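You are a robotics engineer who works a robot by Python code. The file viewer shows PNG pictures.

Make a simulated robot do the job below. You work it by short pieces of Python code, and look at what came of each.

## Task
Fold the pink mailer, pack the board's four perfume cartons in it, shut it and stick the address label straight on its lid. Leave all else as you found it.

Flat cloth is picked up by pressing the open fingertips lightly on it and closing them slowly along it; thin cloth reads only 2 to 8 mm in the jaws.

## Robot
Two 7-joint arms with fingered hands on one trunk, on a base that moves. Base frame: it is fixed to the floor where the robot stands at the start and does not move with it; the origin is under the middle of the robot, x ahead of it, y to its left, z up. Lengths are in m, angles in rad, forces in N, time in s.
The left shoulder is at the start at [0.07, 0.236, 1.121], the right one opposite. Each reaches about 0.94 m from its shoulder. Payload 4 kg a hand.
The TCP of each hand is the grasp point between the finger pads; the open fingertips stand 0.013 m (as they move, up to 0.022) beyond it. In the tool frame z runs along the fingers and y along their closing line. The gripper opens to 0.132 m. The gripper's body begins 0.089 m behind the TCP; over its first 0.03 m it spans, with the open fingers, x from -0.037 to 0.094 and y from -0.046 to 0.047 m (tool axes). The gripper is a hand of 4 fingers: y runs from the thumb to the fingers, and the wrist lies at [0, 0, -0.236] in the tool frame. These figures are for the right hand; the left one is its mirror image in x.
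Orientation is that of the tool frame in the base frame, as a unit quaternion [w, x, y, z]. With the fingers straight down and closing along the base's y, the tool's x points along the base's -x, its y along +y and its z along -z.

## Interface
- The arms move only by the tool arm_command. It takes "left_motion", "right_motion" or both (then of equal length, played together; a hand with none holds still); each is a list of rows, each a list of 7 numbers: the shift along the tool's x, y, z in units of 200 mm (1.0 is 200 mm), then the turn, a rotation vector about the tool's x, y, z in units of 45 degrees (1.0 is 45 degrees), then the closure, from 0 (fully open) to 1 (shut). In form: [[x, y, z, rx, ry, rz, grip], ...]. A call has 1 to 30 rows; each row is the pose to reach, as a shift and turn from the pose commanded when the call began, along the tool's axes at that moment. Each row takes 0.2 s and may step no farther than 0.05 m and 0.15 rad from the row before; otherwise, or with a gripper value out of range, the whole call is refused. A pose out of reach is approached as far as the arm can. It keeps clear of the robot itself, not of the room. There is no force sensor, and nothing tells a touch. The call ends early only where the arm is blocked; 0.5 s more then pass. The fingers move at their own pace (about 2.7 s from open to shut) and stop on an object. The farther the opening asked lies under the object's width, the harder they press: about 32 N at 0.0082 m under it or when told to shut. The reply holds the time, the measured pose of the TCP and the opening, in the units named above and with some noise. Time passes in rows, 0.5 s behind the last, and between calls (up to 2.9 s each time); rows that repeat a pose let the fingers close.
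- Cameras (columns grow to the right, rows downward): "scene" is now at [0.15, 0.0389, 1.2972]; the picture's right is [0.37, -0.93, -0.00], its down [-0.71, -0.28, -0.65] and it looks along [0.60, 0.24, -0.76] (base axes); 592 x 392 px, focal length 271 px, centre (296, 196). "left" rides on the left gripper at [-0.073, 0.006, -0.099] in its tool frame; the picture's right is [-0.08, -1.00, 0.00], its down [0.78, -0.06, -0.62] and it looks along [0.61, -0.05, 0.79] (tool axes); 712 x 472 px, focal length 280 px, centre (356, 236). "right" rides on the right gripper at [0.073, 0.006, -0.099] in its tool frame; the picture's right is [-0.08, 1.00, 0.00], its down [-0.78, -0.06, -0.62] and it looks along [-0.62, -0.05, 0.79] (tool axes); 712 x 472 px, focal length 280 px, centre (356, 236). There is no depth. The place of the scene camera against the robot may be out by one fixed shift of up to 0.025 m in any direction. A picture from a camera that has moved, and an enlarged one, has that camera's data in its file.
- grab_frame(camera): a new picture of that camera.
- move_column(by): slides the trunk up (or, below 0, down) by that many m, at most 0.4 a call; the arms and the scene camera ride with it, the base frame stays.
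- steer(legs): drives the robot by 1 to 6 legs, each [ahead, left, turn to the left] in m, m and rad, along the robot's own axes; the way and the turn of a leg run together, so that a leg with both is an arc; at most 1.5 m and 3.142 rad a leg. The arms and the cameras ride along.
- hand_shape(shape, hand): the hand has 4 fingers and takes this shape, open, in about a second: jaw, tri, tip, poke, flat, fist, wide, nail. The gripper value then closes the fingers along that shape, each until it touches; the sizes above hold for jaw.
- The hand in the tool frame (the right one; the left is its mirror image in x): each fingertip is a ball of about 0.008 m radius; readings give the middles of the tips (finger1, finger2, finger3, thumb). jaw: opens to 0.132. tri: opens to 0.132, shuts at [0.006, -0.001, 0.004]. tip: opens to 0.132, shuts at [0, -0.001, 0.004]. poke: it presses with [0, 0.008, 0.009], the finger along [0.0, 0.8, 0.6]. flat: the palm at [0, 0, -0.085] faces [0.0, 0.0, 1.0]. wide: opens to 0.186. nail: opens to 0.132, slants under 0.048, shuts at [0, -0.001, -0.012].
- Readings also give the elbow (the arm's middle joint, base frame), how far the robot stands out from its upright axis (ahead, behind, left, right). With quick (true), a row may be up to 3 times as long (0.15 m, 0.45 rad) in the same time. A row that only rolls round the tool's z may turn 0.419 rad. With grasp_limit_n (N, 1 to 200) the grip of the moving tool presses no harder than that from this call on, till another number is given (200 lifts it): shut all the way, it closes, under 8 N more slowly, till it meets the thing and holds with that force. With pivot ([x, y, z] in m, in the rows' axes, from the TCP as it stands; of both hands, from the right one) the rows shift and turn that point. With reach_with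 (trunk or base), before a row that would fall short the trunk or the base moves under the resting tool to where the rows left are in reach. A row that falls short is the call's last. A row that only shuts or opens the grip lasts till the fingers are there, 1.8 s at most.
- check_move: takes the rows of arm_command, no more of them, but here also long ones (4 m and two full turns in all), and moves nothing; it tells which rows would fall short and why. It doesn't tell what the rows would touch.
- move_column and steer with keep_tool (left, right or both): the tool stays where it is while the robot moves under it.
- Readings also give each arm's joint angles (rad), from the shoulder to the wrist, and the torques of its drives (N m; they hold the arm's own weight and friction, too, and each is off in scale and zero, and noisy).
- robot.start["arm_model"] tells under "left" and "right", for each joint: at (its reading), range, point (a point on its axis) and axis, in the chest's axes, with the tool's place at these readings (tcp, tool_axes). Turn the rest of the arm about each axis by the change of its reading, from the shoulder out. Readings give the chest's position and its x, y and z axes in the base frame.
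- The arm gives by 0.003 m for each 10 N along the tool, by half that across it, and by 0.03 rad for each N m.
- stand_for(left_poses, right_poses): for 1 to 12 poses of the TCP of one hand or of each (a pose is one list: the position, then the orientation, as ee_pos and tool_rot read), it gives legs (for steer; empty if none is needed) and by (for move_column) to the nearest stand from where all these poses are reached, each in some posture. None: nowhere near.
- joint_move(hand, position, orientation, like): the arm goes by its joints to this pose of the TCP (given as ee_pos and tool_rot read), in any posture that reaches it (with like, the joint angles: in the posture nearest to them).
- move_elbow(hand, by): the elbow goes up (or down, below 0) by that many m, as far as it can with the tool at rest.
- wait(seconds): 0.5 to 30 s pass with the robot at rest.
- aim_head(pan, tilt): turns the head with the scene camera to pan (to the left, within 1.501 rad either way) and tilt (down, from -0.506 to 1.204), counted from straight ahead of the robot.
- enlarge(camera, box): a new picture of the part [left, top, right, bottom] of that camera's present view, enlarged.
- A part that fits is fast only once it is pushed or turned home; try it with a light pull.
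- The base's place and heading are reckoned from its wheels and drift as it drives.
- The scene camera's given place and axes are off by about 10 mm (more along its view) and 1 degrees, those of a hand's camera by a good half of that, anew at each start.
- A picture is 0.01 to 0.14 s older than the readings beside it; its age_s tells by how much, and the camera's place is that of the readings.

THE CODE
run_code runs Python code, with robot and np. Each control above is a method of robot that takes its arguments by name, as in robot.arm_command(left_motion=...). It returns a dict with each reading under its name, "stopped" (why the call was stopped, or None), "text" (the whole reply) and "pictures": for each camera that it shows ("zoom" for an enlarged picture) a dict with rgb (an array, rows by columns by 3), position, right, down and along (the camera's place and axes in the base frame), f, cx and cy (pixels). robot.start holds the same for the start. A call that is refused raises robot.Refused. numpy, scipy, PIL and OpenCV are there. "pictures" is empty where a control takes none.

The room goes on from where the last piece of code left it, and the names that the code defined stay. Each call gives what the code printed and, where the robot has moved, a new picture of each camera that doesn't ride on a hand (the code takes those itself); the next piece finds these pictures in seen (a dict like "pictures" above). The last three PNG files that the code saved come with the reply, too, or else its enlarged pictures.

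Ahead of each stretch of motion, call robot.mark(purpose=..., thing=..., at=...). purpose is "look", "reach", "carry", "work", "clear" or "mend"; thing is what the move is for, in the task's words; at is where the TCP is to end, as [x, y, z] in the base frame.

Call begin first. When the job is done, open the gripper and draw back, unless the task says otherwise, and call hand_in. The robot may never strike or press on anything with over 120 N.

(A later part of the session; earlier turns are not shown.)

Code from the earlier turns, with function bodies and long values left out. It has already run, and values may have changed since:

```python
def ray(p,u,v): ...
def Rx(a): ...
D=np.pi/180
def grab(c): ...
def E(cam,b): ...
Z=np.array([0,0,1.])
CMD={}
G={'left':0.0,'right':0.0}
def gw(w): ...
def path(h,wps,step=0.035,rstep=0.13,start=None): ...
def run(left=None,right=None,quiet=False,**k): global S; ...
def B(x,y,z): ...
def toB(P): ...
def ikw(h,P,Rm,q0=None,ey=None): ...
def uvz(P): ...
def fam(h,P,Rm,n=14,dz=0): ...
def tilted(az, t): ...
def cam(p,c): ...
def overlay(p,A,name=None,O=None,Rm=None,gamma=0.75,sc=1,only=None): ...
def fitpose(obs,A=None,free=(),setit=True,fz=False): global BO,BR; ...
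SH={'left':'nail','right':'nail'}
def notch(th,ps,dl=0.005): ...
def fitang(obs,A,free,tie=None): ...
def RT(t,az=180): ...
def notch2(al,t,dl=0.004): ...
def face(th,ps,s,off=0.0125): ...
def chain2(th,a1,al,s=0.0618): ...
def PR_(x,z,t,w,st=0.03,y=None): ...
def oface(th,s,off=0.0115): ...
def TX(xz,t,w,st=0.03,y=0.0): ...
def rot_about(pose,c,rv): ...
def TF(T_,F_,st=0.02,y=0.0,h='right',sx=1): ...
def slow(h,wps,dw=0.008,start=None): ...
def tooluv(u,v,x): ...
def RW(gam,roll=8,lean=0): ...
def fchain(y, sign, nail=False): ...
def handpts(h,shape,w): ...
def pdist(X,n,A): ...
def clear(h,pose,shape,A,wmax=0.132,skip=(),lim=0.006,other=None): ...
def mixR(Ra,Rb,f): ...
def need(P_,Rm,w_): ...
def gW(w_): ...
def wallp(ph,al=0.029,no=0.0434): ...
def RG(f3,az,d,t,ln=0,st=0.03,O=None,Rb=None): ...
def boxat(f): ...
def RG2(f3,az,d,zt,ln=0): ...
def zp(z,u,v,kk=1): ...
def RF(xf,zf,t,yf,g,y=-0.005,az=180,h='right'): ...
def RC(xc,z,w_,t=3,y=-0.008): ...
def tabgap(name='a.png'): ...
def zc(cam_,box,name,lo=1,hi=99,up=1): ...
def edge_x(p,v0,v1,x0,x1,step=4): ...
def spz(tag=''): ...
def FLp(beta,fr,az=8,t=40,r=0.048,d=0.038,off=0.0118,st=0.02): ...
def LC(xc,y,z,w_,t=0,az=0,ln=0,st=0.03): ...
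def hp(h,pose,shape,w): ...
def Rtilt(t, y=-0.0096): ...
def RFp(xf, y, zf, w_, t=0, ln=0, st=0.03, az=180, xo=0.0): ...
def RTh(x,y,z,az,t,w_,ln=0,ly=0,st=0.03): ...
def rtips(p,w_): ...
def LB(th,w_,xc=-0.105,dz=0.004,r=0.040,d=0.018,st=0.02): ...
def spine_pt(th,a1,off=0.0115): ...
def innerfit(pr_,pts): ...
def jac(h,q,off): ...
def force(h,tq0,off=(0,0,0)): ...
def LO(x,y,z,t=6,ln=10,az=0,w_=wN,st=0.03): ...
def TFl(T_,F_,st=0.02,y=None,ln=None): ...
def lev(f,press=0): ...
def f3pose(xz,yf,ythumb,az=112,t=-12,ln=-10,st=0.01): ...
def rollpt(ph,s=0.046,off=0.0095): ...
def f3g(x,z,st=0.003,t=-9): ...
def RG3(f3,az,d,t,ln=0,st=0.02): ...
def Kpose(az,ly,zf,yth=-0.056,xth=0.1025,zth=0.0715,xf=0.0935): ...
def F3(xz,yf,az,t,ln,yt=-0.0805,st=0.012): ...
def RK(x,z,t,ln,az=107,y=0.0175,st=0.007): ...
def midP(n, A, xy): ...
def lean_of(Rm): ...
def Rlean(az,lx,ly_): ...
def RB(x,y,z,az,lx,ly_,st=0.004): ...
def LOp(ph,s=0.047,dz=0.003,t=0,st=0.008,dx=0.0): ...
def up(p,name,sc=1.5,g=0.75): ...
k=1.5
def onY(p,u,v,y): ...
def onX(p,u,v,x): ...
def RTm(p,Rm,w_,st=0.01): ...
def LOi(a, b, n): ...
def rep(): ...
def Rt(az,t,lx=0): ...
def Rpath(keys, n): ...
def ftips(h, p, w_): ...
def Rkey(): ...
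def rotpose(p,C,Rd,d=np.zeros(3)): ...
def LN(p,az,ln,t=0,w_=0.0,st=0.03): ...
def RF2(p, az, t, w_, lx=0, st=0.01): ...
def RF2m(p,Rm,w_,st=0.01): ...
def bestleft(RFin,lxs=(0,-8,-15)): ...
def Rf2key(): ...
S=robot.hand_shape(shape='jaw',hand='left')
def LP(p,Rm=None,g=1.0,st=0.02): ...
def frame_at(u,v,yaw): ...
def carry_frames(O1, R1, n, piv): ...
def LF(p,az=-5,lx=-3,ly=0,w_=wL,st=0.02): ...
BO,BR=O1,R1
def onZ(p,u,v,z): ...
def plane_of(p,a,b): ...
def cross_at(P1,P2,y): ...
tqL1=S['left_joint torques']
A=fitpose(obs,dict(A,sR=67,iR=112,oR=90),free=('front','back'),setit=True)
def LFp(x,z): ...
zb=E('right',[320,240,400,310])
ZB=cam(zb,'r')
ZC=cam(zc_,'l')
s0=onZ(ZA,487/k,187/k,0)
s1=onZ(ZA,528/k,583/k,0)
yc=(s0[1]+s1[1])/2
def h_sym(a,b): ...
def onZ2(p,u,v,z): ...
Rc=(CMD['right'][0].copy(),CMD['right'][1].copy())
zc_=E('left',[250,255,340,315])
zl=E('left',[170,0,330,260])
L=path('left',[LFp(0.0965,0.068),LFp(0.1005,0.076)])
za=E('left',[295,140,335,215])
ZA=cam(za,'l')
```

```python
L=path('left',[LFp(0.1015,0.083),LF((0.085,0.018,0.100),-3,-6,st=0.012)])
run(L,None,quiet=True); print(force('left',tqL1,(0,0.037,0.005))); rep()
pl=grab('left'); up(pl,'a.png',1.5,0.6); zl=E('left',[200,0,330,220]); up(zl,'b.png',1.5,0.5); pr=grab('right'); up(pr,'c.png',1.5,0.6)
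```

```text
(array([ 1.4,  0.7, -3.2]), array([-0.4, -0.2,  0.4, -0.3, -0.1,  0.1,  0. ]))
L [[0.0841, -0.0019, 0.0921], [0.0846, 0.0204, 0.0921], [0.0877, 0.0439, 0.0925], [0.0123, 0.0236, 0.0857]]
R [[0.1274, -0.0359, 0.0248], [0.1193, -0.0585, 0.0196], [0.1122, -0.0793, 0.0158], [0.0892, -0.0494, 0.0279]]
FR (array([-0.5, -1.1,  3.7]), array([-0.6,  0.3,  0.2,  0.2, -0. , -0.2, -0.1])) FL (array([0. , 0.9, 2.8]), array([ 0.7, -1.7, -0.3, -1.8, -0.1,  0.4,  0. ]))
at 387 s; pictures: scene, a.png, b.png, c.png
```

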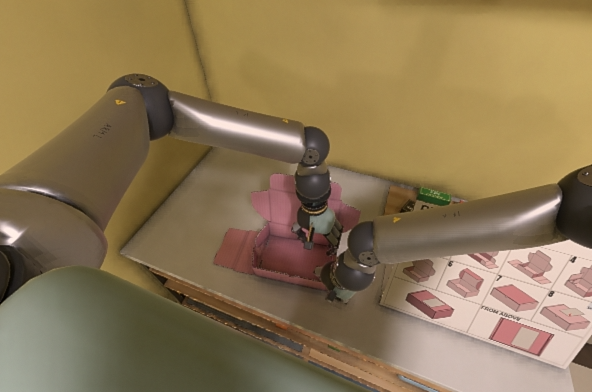

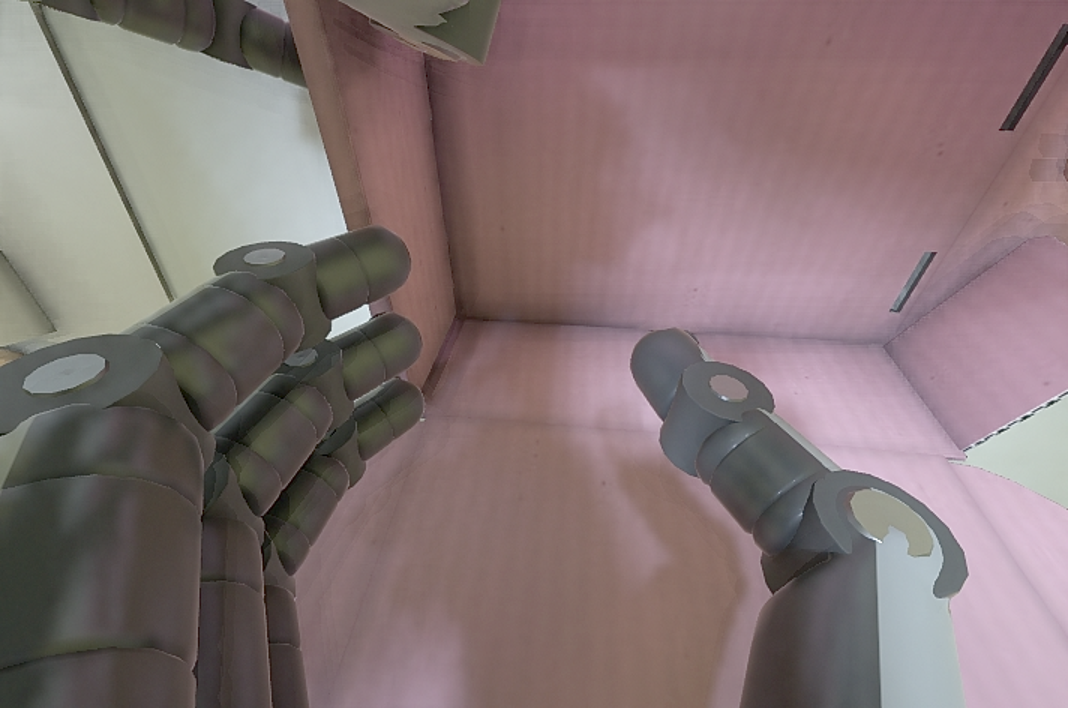

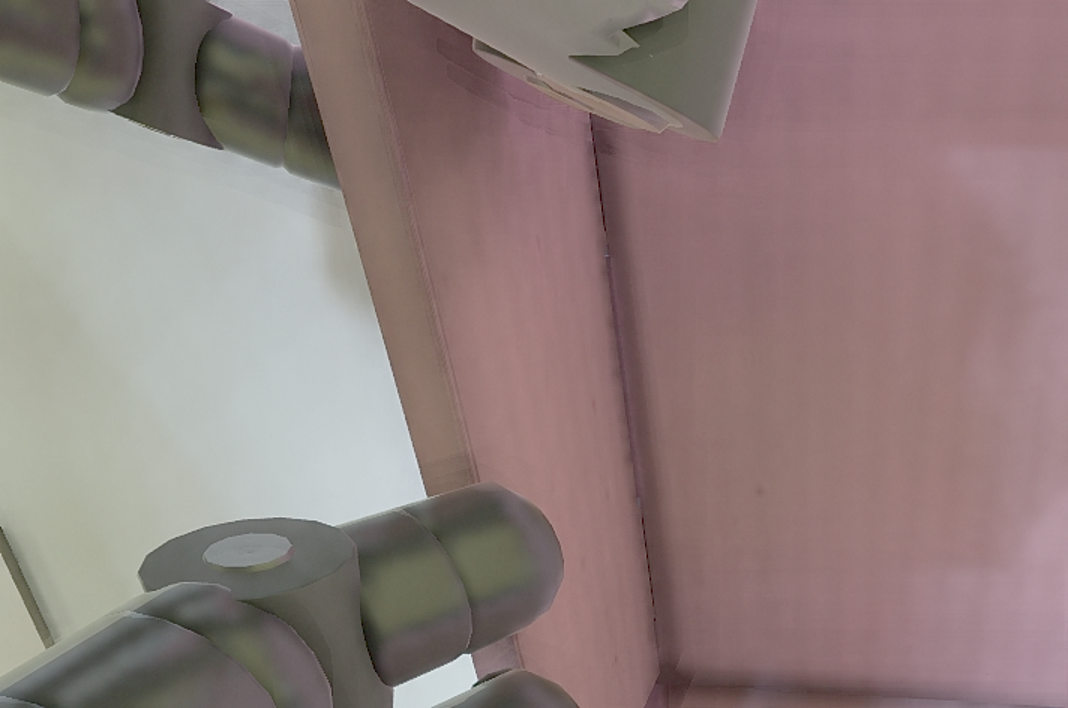

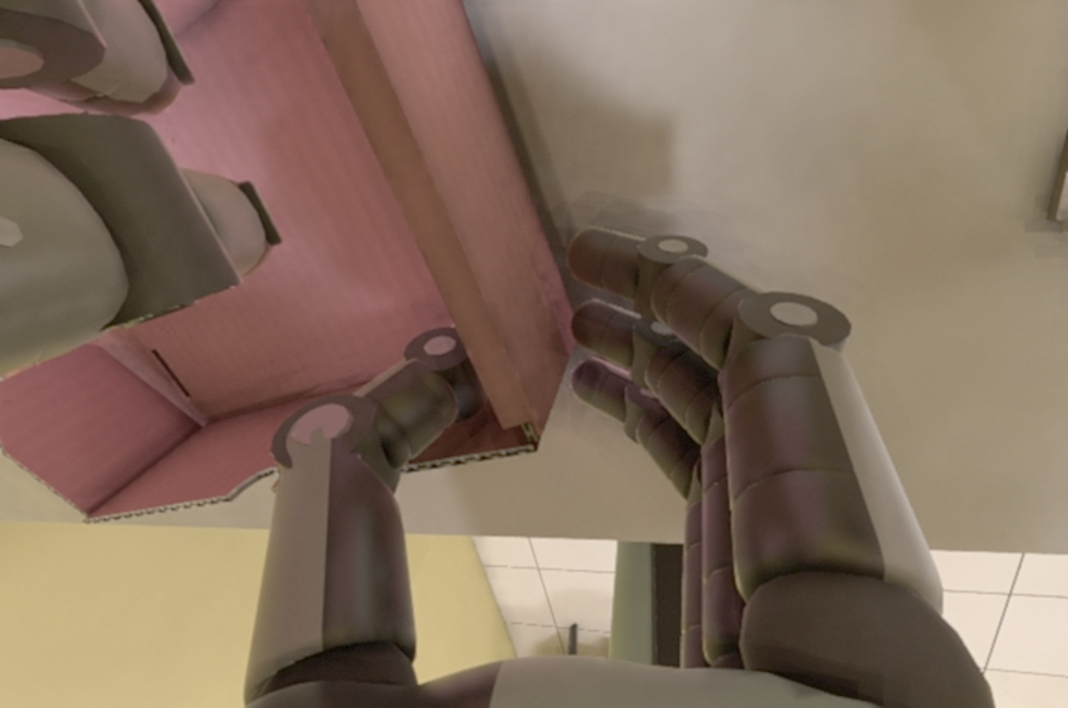

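```python
pl_=cam(pl,'l'); pr_=cam(pr,'r')
obs=[(('base',(-0.1015,0.0505)),pl_,896/k,311/k),(('base',(-0.1015,0.0225)),pl_,930/k,253/k),(('base',(-0.1015,-0.0225)),pl_,1006/k,129/k),(('back',(-0.103,0.131)),pl_,965/k,453/k),
 ('wFR',pr_,537/k,449/k),('wFL',pr_,86/k,520/k),('nL',pr_,228/k,498/k),(('base',(-0.1015,-0.0505)),pr_,187/k,396/k),(('base',(-0.1015,-0.0225)),pr_,155/k,350/k)]
A=fitpose(obs,dict(A,sR=83,iR=96,oR=90),free=('front','back'),setit=True); rep()
za=E('left',[280,150,330,225]); up(za,'a.png',1.5,0.45); zb=E('left',[265,30,315,105]); up(zb,'b.png',1.5,0.45)
```

```text
pose uvz [0.56  0.034 0.753] yaw rel table 7.9 shift(box) [-2.1  1.3 -0. ] {'front': 84.9, 'back': 86.6} res mm [0.2 0.8 1.3 0.3 0.4 0.6 0.6 1.6 0.8]
L [[0.0861, -0.0048, 0.0921], [0.087, 0.0175, 0.0921], [0.0905, 0.0411, 0.0925], [0.0147, 0.022, 0.0857]]
R [[0.1288, -0.0395, 0.0248], [0.1203, -0.0619, 0.0196], [0.1129, -0.0826, 0.0158], [0.0904, -0.0523, 0.0279]]
FR (array([-0.5, -1.1,  3.7]), array([-0.6,  0.3,  0.2,  0.2, -0. , -0.2, -0.1])) FL (array([0.1, 0.9, 2.8]), array([ 0.7, -1.7, -0.3, -1.8, -0.1,  0.4,  0. ]))
at 387 s; pictures: a.png, b.png
```

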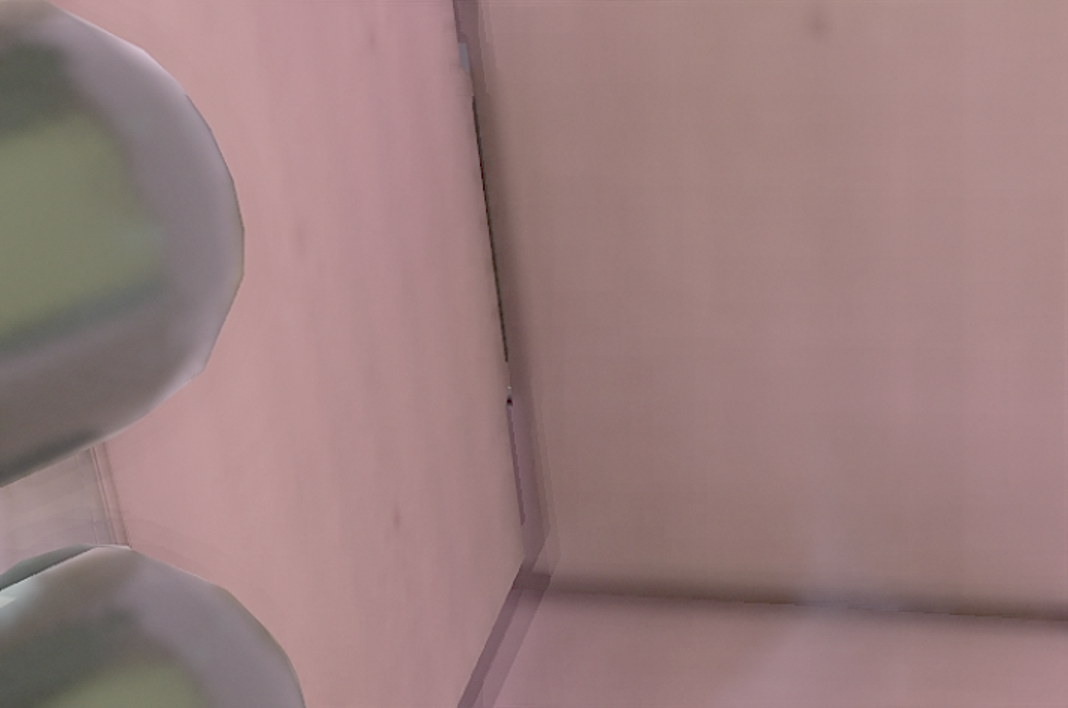

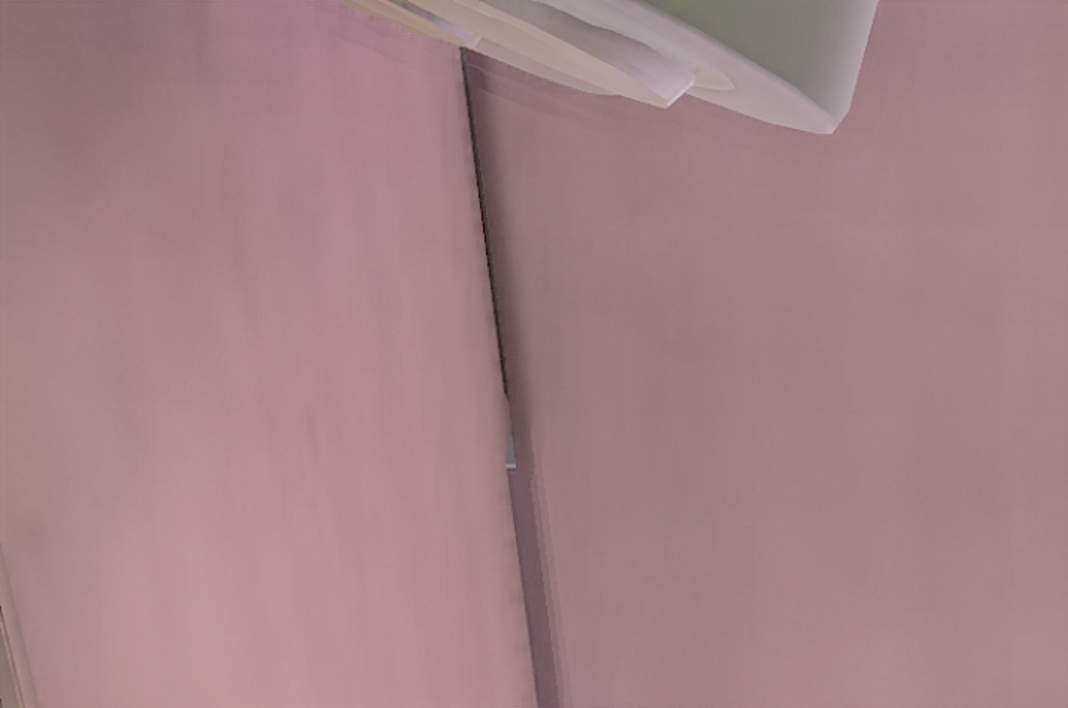

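```python
def LT(x,z,t,y=0.0,w_=0.044,st=0.02,az=0,ln=0,dz=0.0045):
    # left nail hand from thumb reading; x is box X
    Rm=BR@Rx(ln*D)@tilted(az,t); return (B(x,y,z+dz)-Rm@np.array([0,-(w_/2+0.0105),-0.0122]),Rm,gw(w_),st)
def follow(h,poses,q0=None):
    q=np.array(S[h+'_joint angles']) if q0 is None else q0
    for p in poses:
        q,ep,er,pts=ikw(h,p[0],p[1],q); print(np.round(q,2),'err %.4f %.3f'%(ep,er),'elb',uvz(pts[3]),'wrist',uvz(pts[5]))
    return q
ps_=[LT(-0.275,0.05,7),LT(-0.275,0.004,7),LT(-0.24,0.004,7),LT(-0.222,0.069,-8),LT(-0.118,0.11,15),LT(-0.06,0.08,15),LT(-0.118,0.04,50),LT(-0.118,0.03,0)]
_=follow('left',ps_)
for p in (ps_[1],ps_[6]):
    print('fam'); 
    for q_,e in fam('left',p[0],p[1],n=28): print(np.round(q_,2),e)
```

```text
[ 1.17  1.24 -1.67  1.75 -1.05 -0.11  0.6 ] err 0.0000 0.000 elb [0.299 0.429 1.237] wrist [0.523 0.301 1.034]
[ 1.    1.18 -1.58  1.64 -0.98 -0.14  0.53] err 0.0000 0.000 elb [0.305 0.419 1.208] wrist [0.523 0.301 0.988]
[ 1.03  1.12 -1.61  1.68 -0.99 -0.18  0.61] err 0.0000 0.000 elb [0.321 0.41  1.203] wrist [0.528 0.267 0.988]
[ 1.48  0.94 -2.03  1.83 -1.18 -0.26  1.02] err 0.0000 0.000 elb [0.392 0.375 1.26 ] wrist [0.539 0.191 1.044]
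[ 1.39  1.06 -1.77  1.95 -1.05 -0.07  0.98] err 0.0000 0.000 elb [0.36  0.398 1.255] wrist [0.54  0.177 1.093]
[ 1.31  0.9  -1.75  1.89 -1.02 -0.15  1.06] err 0.0000 0.000 elb [0.399 0.362 1.229] wrist [0.548 0.12  1.063]
[ 0.64  1.17 -1.2   1.62 -0.7   0.45  0.46] err 0.0000 0.000 elb [0.274 0.42  1.173] wrist [0.523 0.3   0.967]
[ 1.32  0.79 -1.9   1.76 -1.1  -0.27  1.08] err 0.0000 0.000 elb [0.423 0.335 1.219] wrist [0.549 0.119 1.012]
fam
[ 0.09  0.27  0.06  1.58  1.31 -1.97 -2.8 ] [0.228 0.205 0.965]
[ 0.07  0.15  0.22  1.64  0.97 -1.88 -2.6 ] [0.219 0.17  0.956]
[ 0.06  0.06  0.34  1.69  0.64 -1.84 -2.4 ] [0.216 0.144 0.952]
[ 0.07 -0.01  0.46  1.71  0.32 -1.82 -2.2 ] [0.217 0.122 0.951]
[ 0.1  -0.07  0.59  1.72 -0.   -1.81 -2.  ] [0.225 0.104 0.952]
[ 0.14 -0.12  0.71  1.71 -0.33 -1.82 -1.8 ] [0.238 0.09  0.955]
[ 0.21 -0.16  0.84  1.69 -0.65 -1.84 -1.6 ] [0.257 0.08  0.96 ]
[ 0.29 -0.18  0.98  1.64 -0.97 -1.88 -1.4 ] [0.282 0.074 0.969]
[ 0.42 -0.2   1.16  1.57 -1.32 -1.97 -1.2 ] [0.317 0.069 0.984]
[ 0.53  1.11 -0.9   1.6  -1.2  -0.29  0.4 ] [0.273 0.411 1.152]
[ 1.25  1.16 -1.92  1.66 -0.87 -0.08  0.6 ] [0.322 0.417 1.234]
[ 1.1  -0.28  1.67  1.55  1.44 -0.5   2.  ] [0.468 0.043 1.136]
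fam
[ 0.19  0.91 -0.37  1.53 -1.22  0.21  0.2 ] [0.239 0.378 1.083]
[ 0.49  1.13 -0.97  1.61 -0.82  0.41  0.4 ] [0.264 0.415 1.154]
[ 1.03  1.2  -1.74  1.65 -0.44  0.51  0.6 ] [0.298 0.423 1.211]
[ 1.47  1.11 -2.39  1.67 -0.07  0.55  0.8 ] [0.339 0.412 1.255]
at 387 s; pictures: none, as the robot has not moved
```

```python
A.update(eFL=72,eBL=66,oL=0,sL=0,iL=0)
Rc=(CMD['right'][0].copy(),CMD['right'][1].copy(),G['right'])
def RP(x,y,z,az=290,w_=0.03,lx=0,ly=0,st=0.03):
    Rm=Rlean(az,lx,ly); return (B(x,y,z)-Rm@np.array([0,0,0.005]),Rm,gw(w_),st)
Rr_=path('right',[(Rc[0]+Z*0.004+BR[:,1]*0.002,Rc[1],gw(0.034),0.02),(Rc[0]+Z*0.066+BR[:,1]*0.004,Rc[1],gw(0.034),0.022),RP(0.056,0.002,0.085,295,0.028,2,-3,0.022),RP(0.054,0.003,0.018,290,0.028,0,0,0.025),RP(0.054,0.003,-0.006,290,0.028,0,0,0.009)])
hvL=(B(-0.225,0.0,0.11),BR@tilted(0,7),gw(0.09),0.04)
L=path('left',[LF((0.03,0.005,0.115),-2,-7,st=0.03),hvL])
n=max(len(L),len(Rr_)); L2=L+[L[-1]]*(n-len(L)); print(len(L),len(Rr_))
for l,r in zip(L2,Rr_): print(clear('right',r,'jaw',A,other=('left',l,'jaw',0.132)),clear('left',l,'jaw',A))
```

```text
9 18
[('iR', 'th2', 2)] []
[] []
[] []
[] []
[] []
[] []
[] []
[] []
[] []
[] []
[] []
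[] []
[('iR', 'f1_2', 5)] []
[('sR', 'f1_1', 2), ('iR', 'f1_1', 1)] []
[('eFR', 'f1_0', 5), ('sR', 'f1_0', -1), ('iR', 'f1_0', -2)] []
[('base', 'th2', 0), ('eFR', 'f1_0', 3), ('oR', 'f1_0', 6), ('sR', 'f1_0', 0), ('iR', 'f1_0', -3), ('table', 'th2', 3)] []
[('base', 'th2', -8), ('eFR', 'f1_0', 3), ('oR', 'f1_0', 6), ('sR', 'f1_0', 1), ('iR', 'f1_0', -3), ('table', 'th2', -5)] []
[('base', 'th2', -11), ('eFR', 'f1_0', 3), ('oR', 'f1_0', 6), ('sR', 'f1_0', 2), ('iR', 'f1_0', -3), ('table', 'th2', -13)] []
at 387 s; pictures: none, as the robot has not moved
```

```python
Rr_=path('right',[(Rc[0]+Z*0.004+BR[:,1]*0.002,Rc[1],gw(0.034),0.02),(Rc[0]+Z*0.066+BR[:,1]*0.004,Rc[1],gw(0.034),0.022),RP(0.054,0.002,0.085,280,0.024,0,-2,0.022),RP(0.052,0.003,0.018,273,0.024,0,0,0.025),RP(0.052,0.003,-0.006,273,0.024,0,0,0.009)],rstep=0.145)
n=max(len(L),len(Rr_)); L2=L+[L[-1]]*(n-len(L)); print(len(L),len(Rr_))
bad=[(i,c) for i,(l,r) in enumerate(zip(L2,Rr_)) for c in clear('right',r,'jaw',A,skip=('base',),other=('left',l,'jaw',0.132)) if c[0]!='table']; print(bad)
if all(c[-1]>=2 for i,c in bad):
    robot.mark(purpose='reach',thing='floor of the mailer (hold) and its left panel',at=list(Rr_[-1][0]))
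    run(L,Rr_,grasp_limit_n=200); 
    S=robot.hand_shape(shape='nail',hand='left'); G['left']=0; SH['left']='nail'
    rep(); pl=grab('left'); pr=grab('right'); overlay(cam(pl,'l'),A,'a.png',sc=1.5); overlay(cam(pr,'r'),A,'b.png',sc=1.5)
```

```text
9 19
[(0, ('iR', 'th2', 2))]
t 392.3 chest [0.1336, -0.0786, 1.2972]
left box [-0.2241  0.0008  0.1078] err(box)mm [ 0.9  0.8 -2.2] rot [-0.001  0.006 -0.003] w 0.0866 elb uvz [0.308 0.431 1.285]
   q [1.552, 1.243, -1.955, 1.878, -1.108, -0.042, 0.747] tq [12.84, 0.72, 8.52, 0.94, 0.07, 0.29, -0.01]
right box [0.0492 0.0013 0.0104] err(box)mm [-2.8 -1.7 11.4] rot [-0.012 -0.007  0.006] w 0.0238 elb uvz [ 0.477 -0.252  1.194]
   q [1.29, -0.237, -1.963, 0.997, -1.164, -0.051, -0.496] tq [10.08, -1.73, 1.58, -0.67, 2.65, -1.44, 0.26]
L [[-0.1259, -0.0224, 0.1304], [-0.1497, 0.0006, 0.1112], [-0.126, 0.0243, 0.1292], [-0.2964, 0.0008, 0.0959]]
R [[0.0739, -0.0142, 0.0079], [0.0495, -0.0153, 0.008], [0.0266, -0.0165, 0.0069], [0.0484, 0.0147, 0.0108]]
FR (array([ -7.3,  12.7, -30.4]), array([-0.4, -2.5, -1.1,  1.2,  0. , -0.6,  0.3])) FL (array([ 0.8,  0.5, -4.3]), array([-1.7, -0.2,  1.2, -1.7, -0.1,  0.4,  0. ]))
at 393 s; pictures: scene, a.png, b.png
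```

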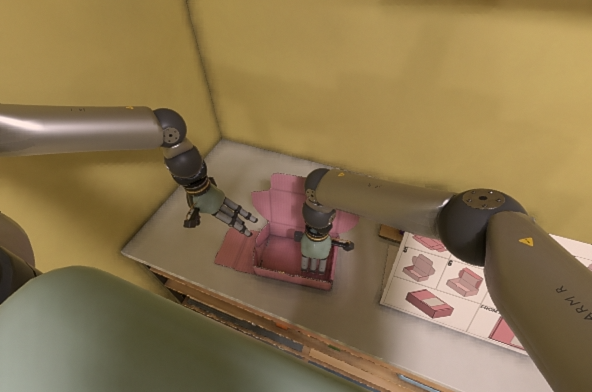

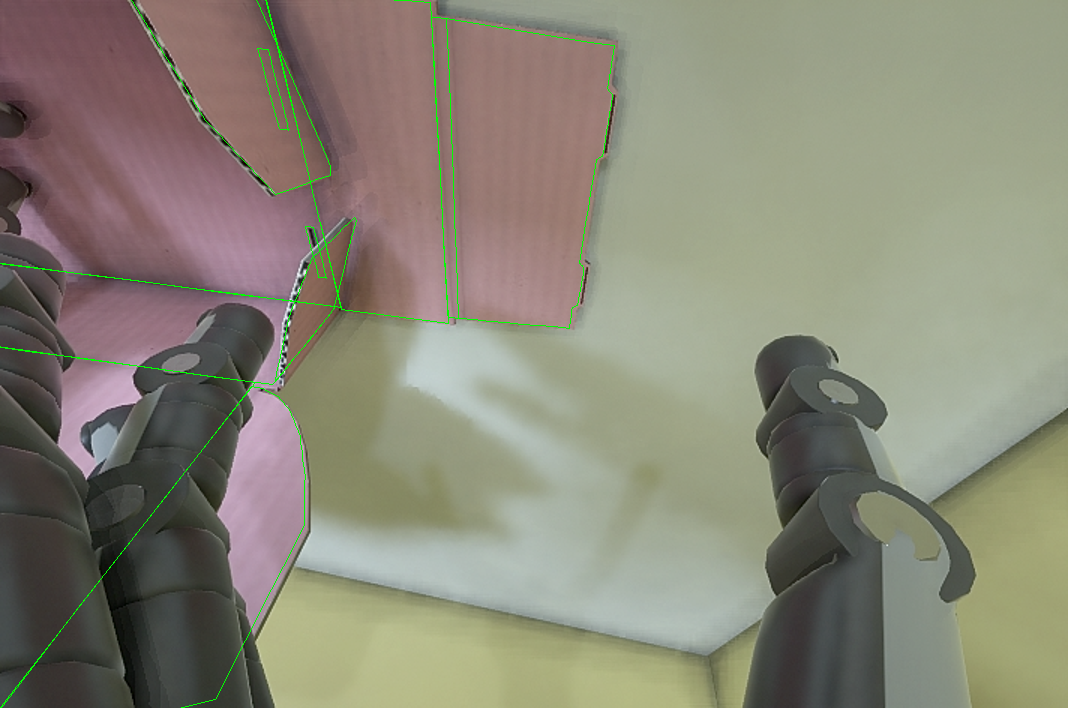

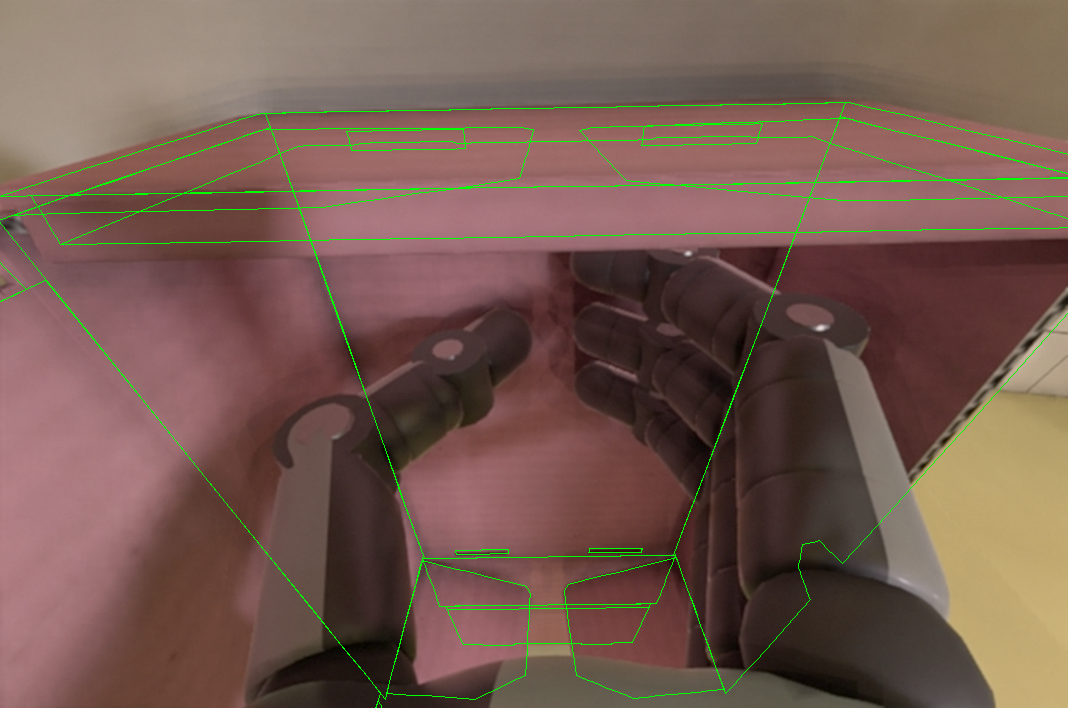

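```python
wl=0.042
def LTw(x,z,t,st=0.02,y=0.0,**kw): return LT(x,z,t,y=y,w_=wl,st=st,**kw)
L=path('left',[LTw(-0.278,0.075,7,0.02),LTw(-0.275,0.020,7,0.02),LTw(-0.268,0.011,7,0.01),LTw(-0.2555,0.009,7,0.008),LTw(-0.2535,0.0035,7,0.004)])
print(len(L))
for p in L[5:]: print(clear('left',p,'nail',A,skip=('iL','oL','sL')))
robot.mark(purpose='reach',thing='left side panel of the mailer',at=list(L[-1][0]))
run(L,None); rep(); print(S['left_fingertips']); tqL1=S['left_joint torques']
pl=grab('left'); overlay(cam(pl,'l'),A,'a.png',sc=1.5); zl=E('left',[340,190,520,320]); up(zl,'b.png',1.5,0.6)
```

```text
17
[]
[]
[]
[]
[]
[('eBL', 'f3_2', 6)]
[('eBL', 'f3_2', 3)]
[('eFL', 'f1_2', 5), ('eBL', 'f3_2', 0)]
[('eFL', 'f1_2', -1), ('eBL', 'f3_2', -6)]
[('eFL', 'f1_2', -7), ('eBL', 'f3_2', -9), ('table', 'th1', 6)]
[('eFL', 'f1_2', -8), ('eBL', 'f3_2', -9), ('table', 'th1', 3)]
[('eFL', 'f1_2', -8), ('eBL', 'f3_2', -9), ('table', 'th1', 0)]
t 397.6 chest [0.1338, -0.0774, 1.3001]
left box [-0.2208 -0.     -0.0036] err(box)mm [-0.  -0.  -3.3] rot [-0.001  0.006 -0.003] w 0.041 elb uvz [0.343 0.407 1.24 ]
   q [1.311, 1.096, -2.016, 1.665, -0.833, -0.087, 0.667] tq [12.81, 3.47, 6.99, 0.63, 0.2, 0.41, -0.06]
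right box [0.0494 0.0028 0.0119] err(box)mm [-2.6 -0.2 12.9] rot [-0.009 -0.008  0.004] w 0.0243 elb uvz [ 0.476 -0.253  1.196]
   q [1.288, -0.239, -1.965, 0.993, -1.159, -0.054, -0.496] tq [9.26, -2.01, 0.85, -0.49, 2.25, -1.16, 0.3]
L [[-0.1226, -0.0232, 0.0189], [-0.1928, -0.0001, 0.0106], [-0.1227, 0.0235, 0.0177], [-0.2537, -0.0001, 0.0068]]
R [[0.074, -0.013, 0.0092], [0.0496, -0.0141, 0.0092], [0.0268, -0.0152, 0.0082], [0.049, 0.0168, 0.0114]]
FR (array([ -6.6,  11. , -29. ]), array([-0.6, -3.5, -0.9,  0.2, -0.2, -0.5,  0.2])) FL (array([ 0.1, -0.3, -4.6]), array([-1.3,  1.5,  0.5, -1.4,  0.3,  0.6,  0. ]))
[[-0.0229, 0.1002, -0.011], [0.0, 0.0294, -0.0109], [0.0238, 0.0998, -0.0098], [-0.0002, -0.0315, -0.0142]]
at 398 s; pictures: scene, a.png, b.png
```

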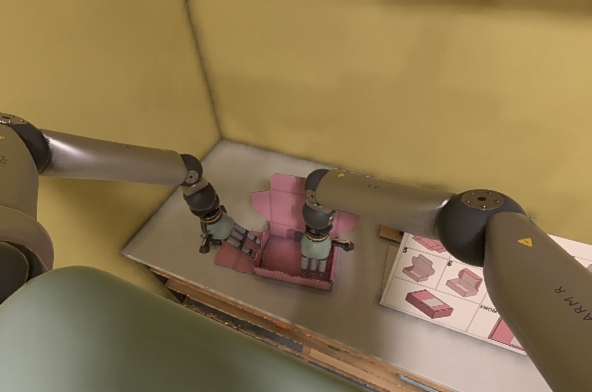

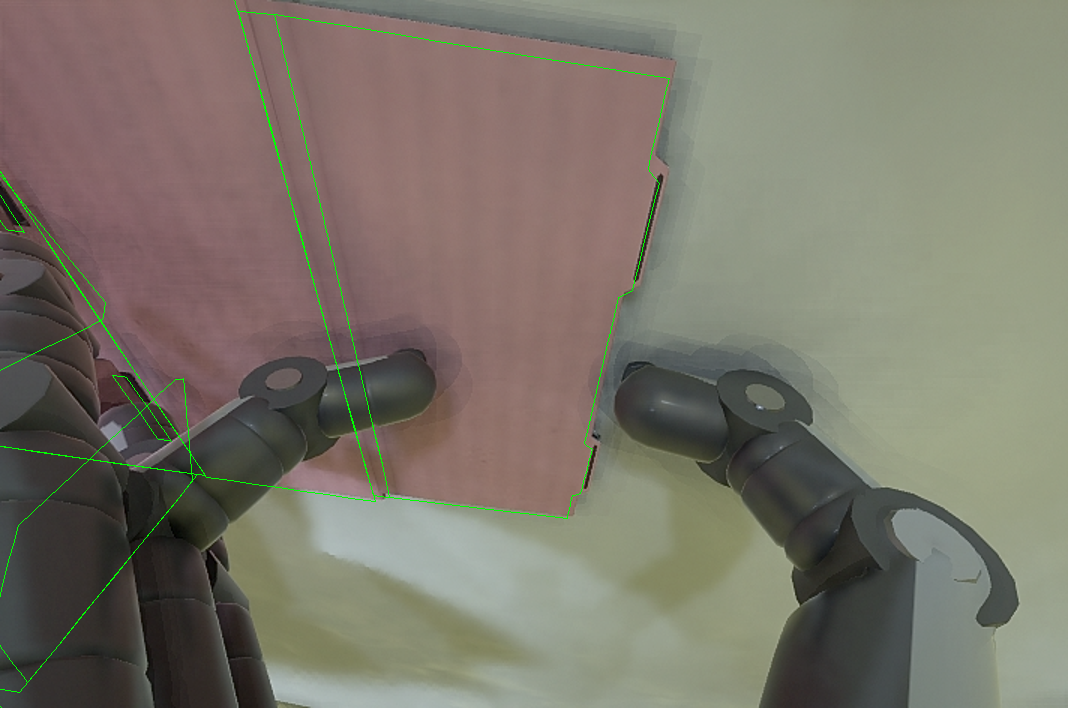

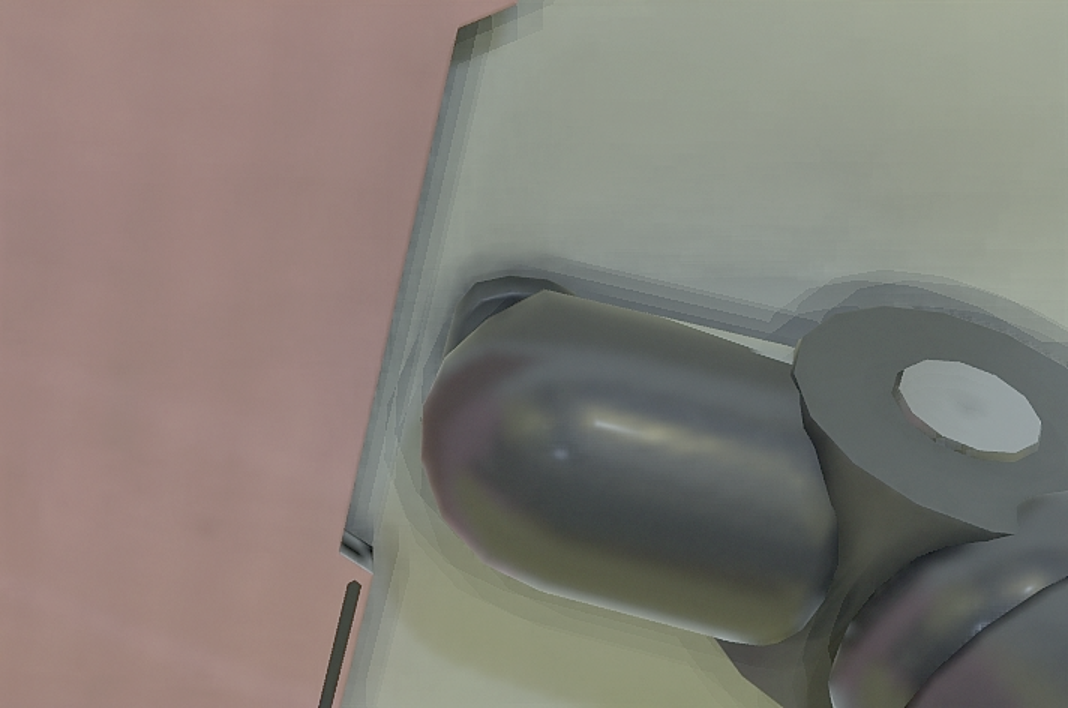

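```python
L=path('left',[LTw(-0.2500,0.0025,7,0.004),LTw(-0.2395,0.0025,7,0.004)])
robot.mark(purpose='work',thing='left side wall of the mailer',at=list(LTw(-0.118,0.11,10)[0]))
run(L,None); rep(); print(S['left_fingertips'],force('left',tqL1,(0,-0.03,-0.012)))
pl=grab('left'); overlay(cam(pl,'l'),A,'a.png',sc=1.5); zl=E('left',[340,190,520,320]); up(zl,'b.png',1.5,0.6)
```

```text
t 398.9 chest [0.134, -0.0781, 1.299]
left box [-0.2123  0.001  -0.0025] err(box)mm [-5.6  1.  -1.2] rot [0.001 0.02  0.001] w 0.0452 elb uvz [0.346 0.401 1.237]
   q [1.307, 1.075, -2.007, 1.672, -0.846, -0.108, 0.696] tq [11.91, -0.7, 7.91, 3.93, 1.55, 1.7, 0.0]
right box [0.0494 0.0028 0.0119] err(box)mm [-2.6 -0.2 12.9] rot [-0.008 -0.007  0.004] w 0.0243 elb uvz [ 0.478 -0.251  1.194]
   q [1.288, -0.239, -1.965, 0.991, -1.159, -0.054, -0.497] tq [9.05, -2.09, 1.02, 0.07, 2.44, -0.98, 0.26]
L [[-0.1136, -0.0216, 0.0176], [-0.1842, 0.001, 0.0113], [-0.1102, 0.0241, 0.0221], [-0.2464, 0.0011, 0.0064]]
R [[0.074, -0.013, 0.0092], [0.0496, -0.0141, 0.0092], [0.0268, -0.0152, 0.0082], [0.049, 0.0168, 0.0114]]
FR (array([ -7.2,  10.6, -29.2]), array([-0.5, -3.1, -1. ,  0.5, -0.1, -0.5,  0.2])) FL (array([ 8.3, -0.6, -8.6]), array([-1.2,  1.6,  0.5, -1.1,  0.2,  0.5,  0.1]))
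[[-0.0227, 0.1003, -0.01], [0.0, 0.0294, -0.0109], [0.023, 0.1041, -0.0141], [0.0001, -0.033, -0.0123]] (array([ 7.6, -0.5, -3.3]), array([ 0. , -0.2, -0.1,  0.3, -0. , -0.1,  0. ]))
at 399 s; pictures: scene, a.png, b.png
```

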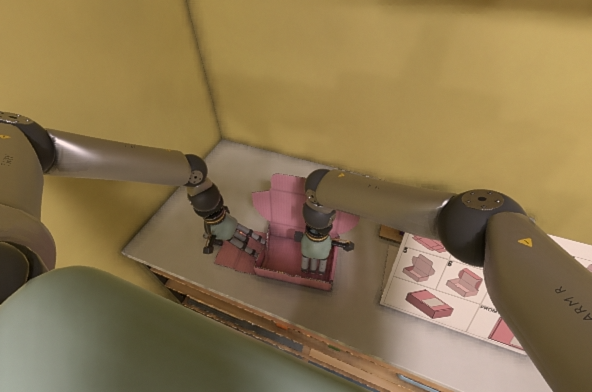

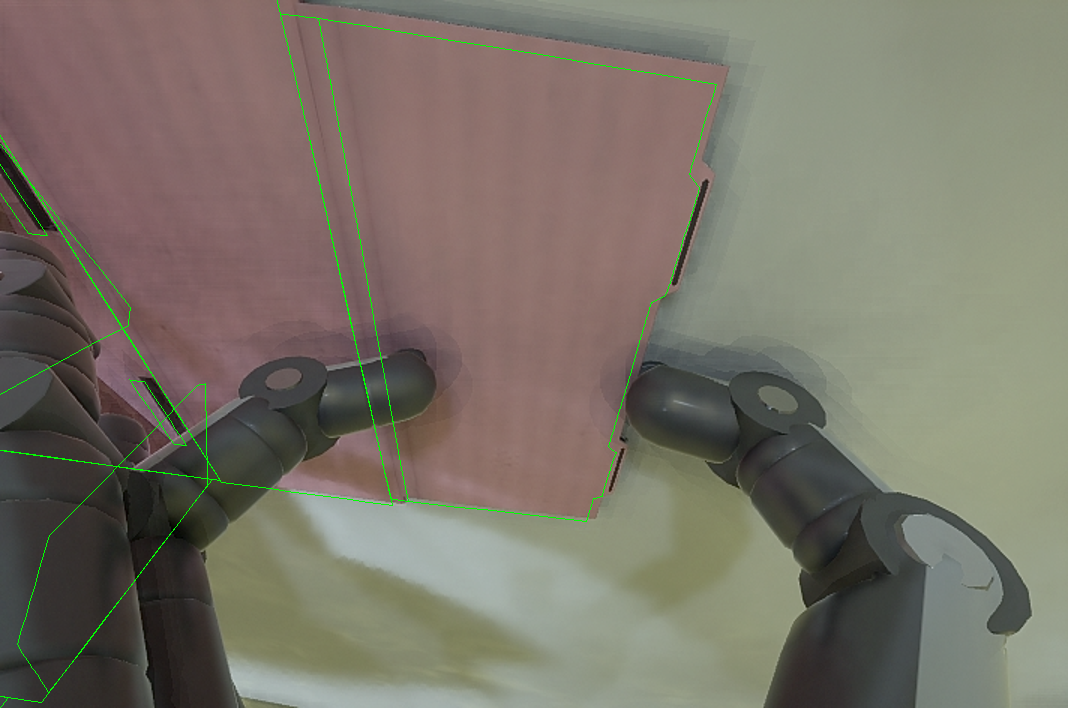

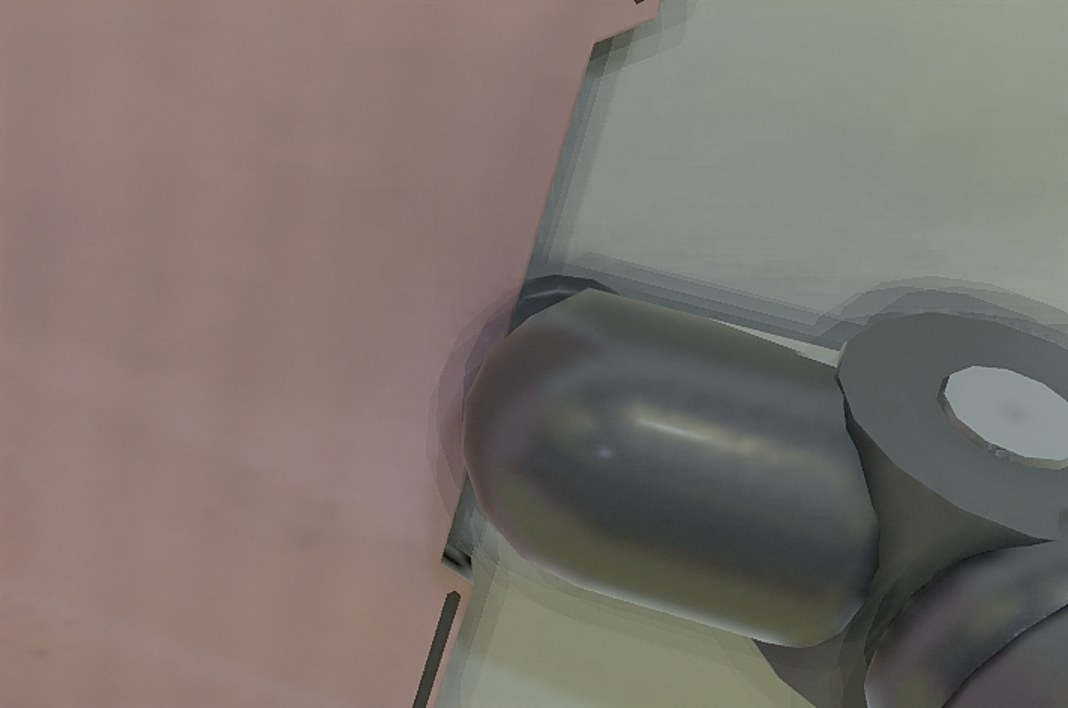

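```python
L=path('left',[LTw(-0.2345,0.003,7,0.003)])
run(L,None,quiet=True); rep(); print(S['left_fingertips'],force('left',tqL1,(0,-0.03,-0.012)))
pl=grab('left'); overlay(cam(pl,'l'),A,'a.png',sc=1.5); zl=E('left',[380,210,480,300]); up(zl,'b.png',1.5,0.6)
```

```text
L [[-0.1112, -0.0214, 0.018], [-0.1819, 0.0012, 0.0119], [-0.1111, 0.0247, 0.0188], [-0.2447, 0.0007, 0.0056]]
R [[0.0741, -0.0129, 0.0092], [0.0497, -0.014, 0.0093], [0.0269, -0.0151, 0.0082], [0.049, 0.0169, 0.0113]]
FR (array([ -7.9,  11.5, -29.9]), array([-0.4, -2.3, -0.8,  0.7,  0. , -0.4,  0.3])) FL (array([ 15.5,  -1. , -10.1]), array([-1.1,  1.6,  0.4, -1.4,  0.2,  0.6,  0.2]))
[[-0.0227, 0.1003, -0.01], [0.0, 0.0294, -0.0109], [0.0234, 0.1006, -0.0107], [-0.0003, -0.0337, -0.0109]] (array([14.8, -1.1, -4.5]), array([ 0.1, -0.3, -0.1, -0. ,  0. , -0. ,  0.1]))
at 400 s; pictures: scene, a.png, b.png
```

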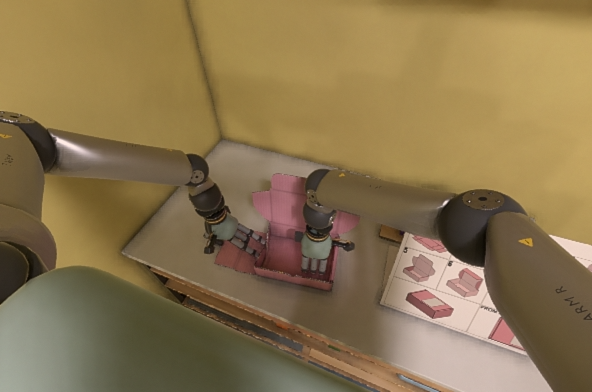

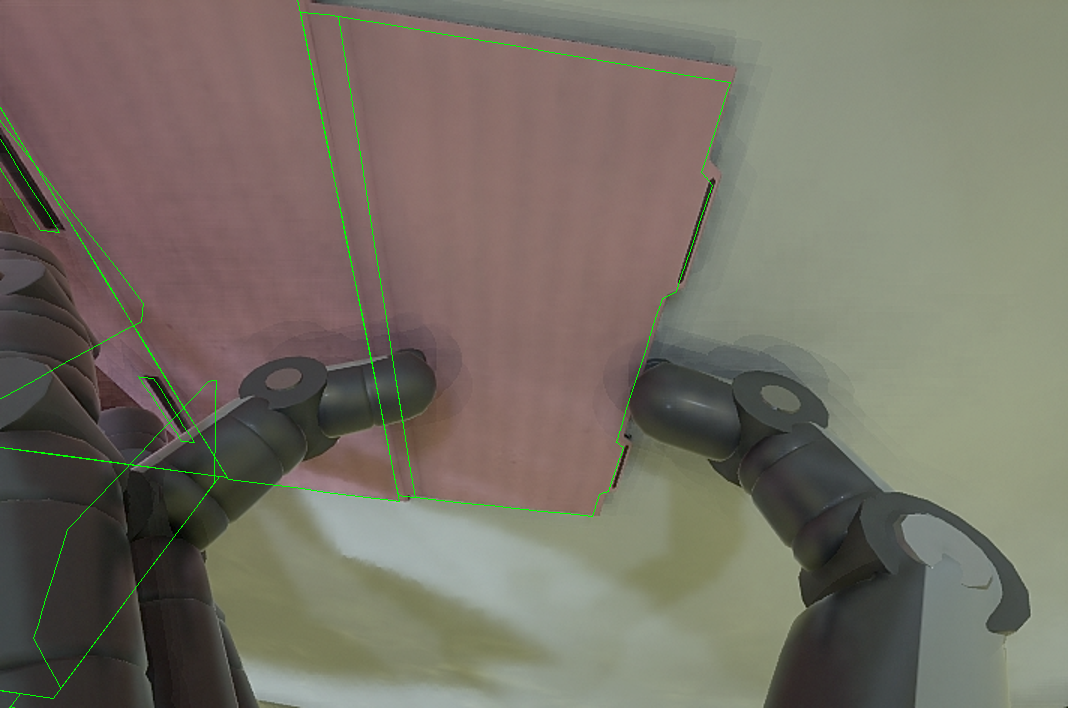

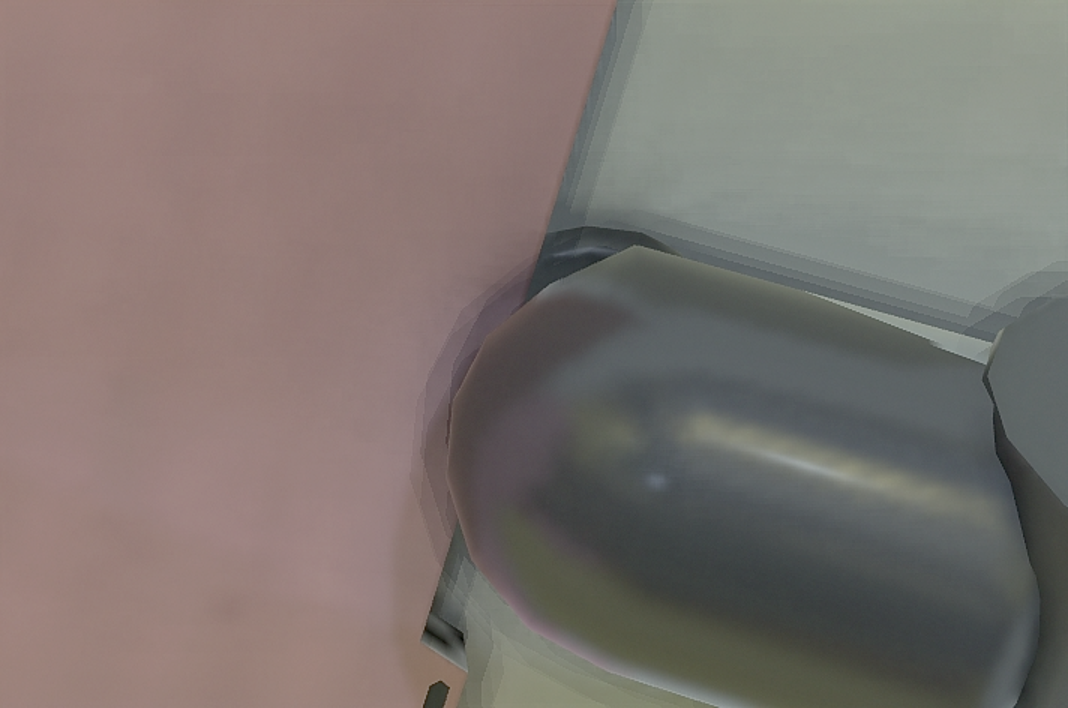

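```python
def arcL(th,r,t,st=0.008,a0=2.6):
    return LTw(-0.1077-r*np.cos((th+a0)*D),-0.0015+r*np.sin((th+a0)*D),t,st)
L=path('left',[arcL(2,0.130,6.5,0.004),arcL(5,0.1315,5,0.007),arcL(9,0.1320,3),arcL(14,0.1320,0.5,0.012)])
run(L,None,quiet=True); rep(); print(S['left_fingertips'],force('left',tqL1,(0,-0.03,-0.012)))
pl=grab('left'); overlay(cam(pl,'l'),dict(A,oL=14),'a.png',sc=1.5); zl=E('left',[380,210,480,300]); up(zl,'b.png',1.5,0.6); ze=E('scene',[190,180,320,290]); up(ze,'c.png',1.8,0.7)
```

```text
L [[-0.1085, -0.0212, 0.036], [-0.1804, 0.0012, 0.036], [-0.107, 0.0246, 0.0369], [-0.2375, 0.0007, 0.0391]]
R [[0.0741, -0.0128, 0.0094], [0.0504, -0.0157, 0.009], [0.028, -0.0165, 0.0087], [0.0489, 0.0152, 0.0116]]
FR (array([ -7.9,  11.6, -30.7]), array([-0.8, -3.6, -0.7, -0.1, -0.2, -0.5,  0.3])) FL (array([13.1, -1.4, -6.8]), array([-0.7,  0.7,  0.7, -1.6,  0. ,  0.6,  0.1]))
[[-0.0227, 0.1012, -0.0109], [0.0, 0.0294, -0.0109], [0.0231, 0.1029, -0.012], [-0.0003, -0.0277, -0.014]] (array([13.4, -1.4, -0.8]), array([ 0.2, -0.8, -0.1, -0.3, -0.1,  0.1, -0. ]))
at 402 s; pictures: scene, a.png, b.png, c.png
```

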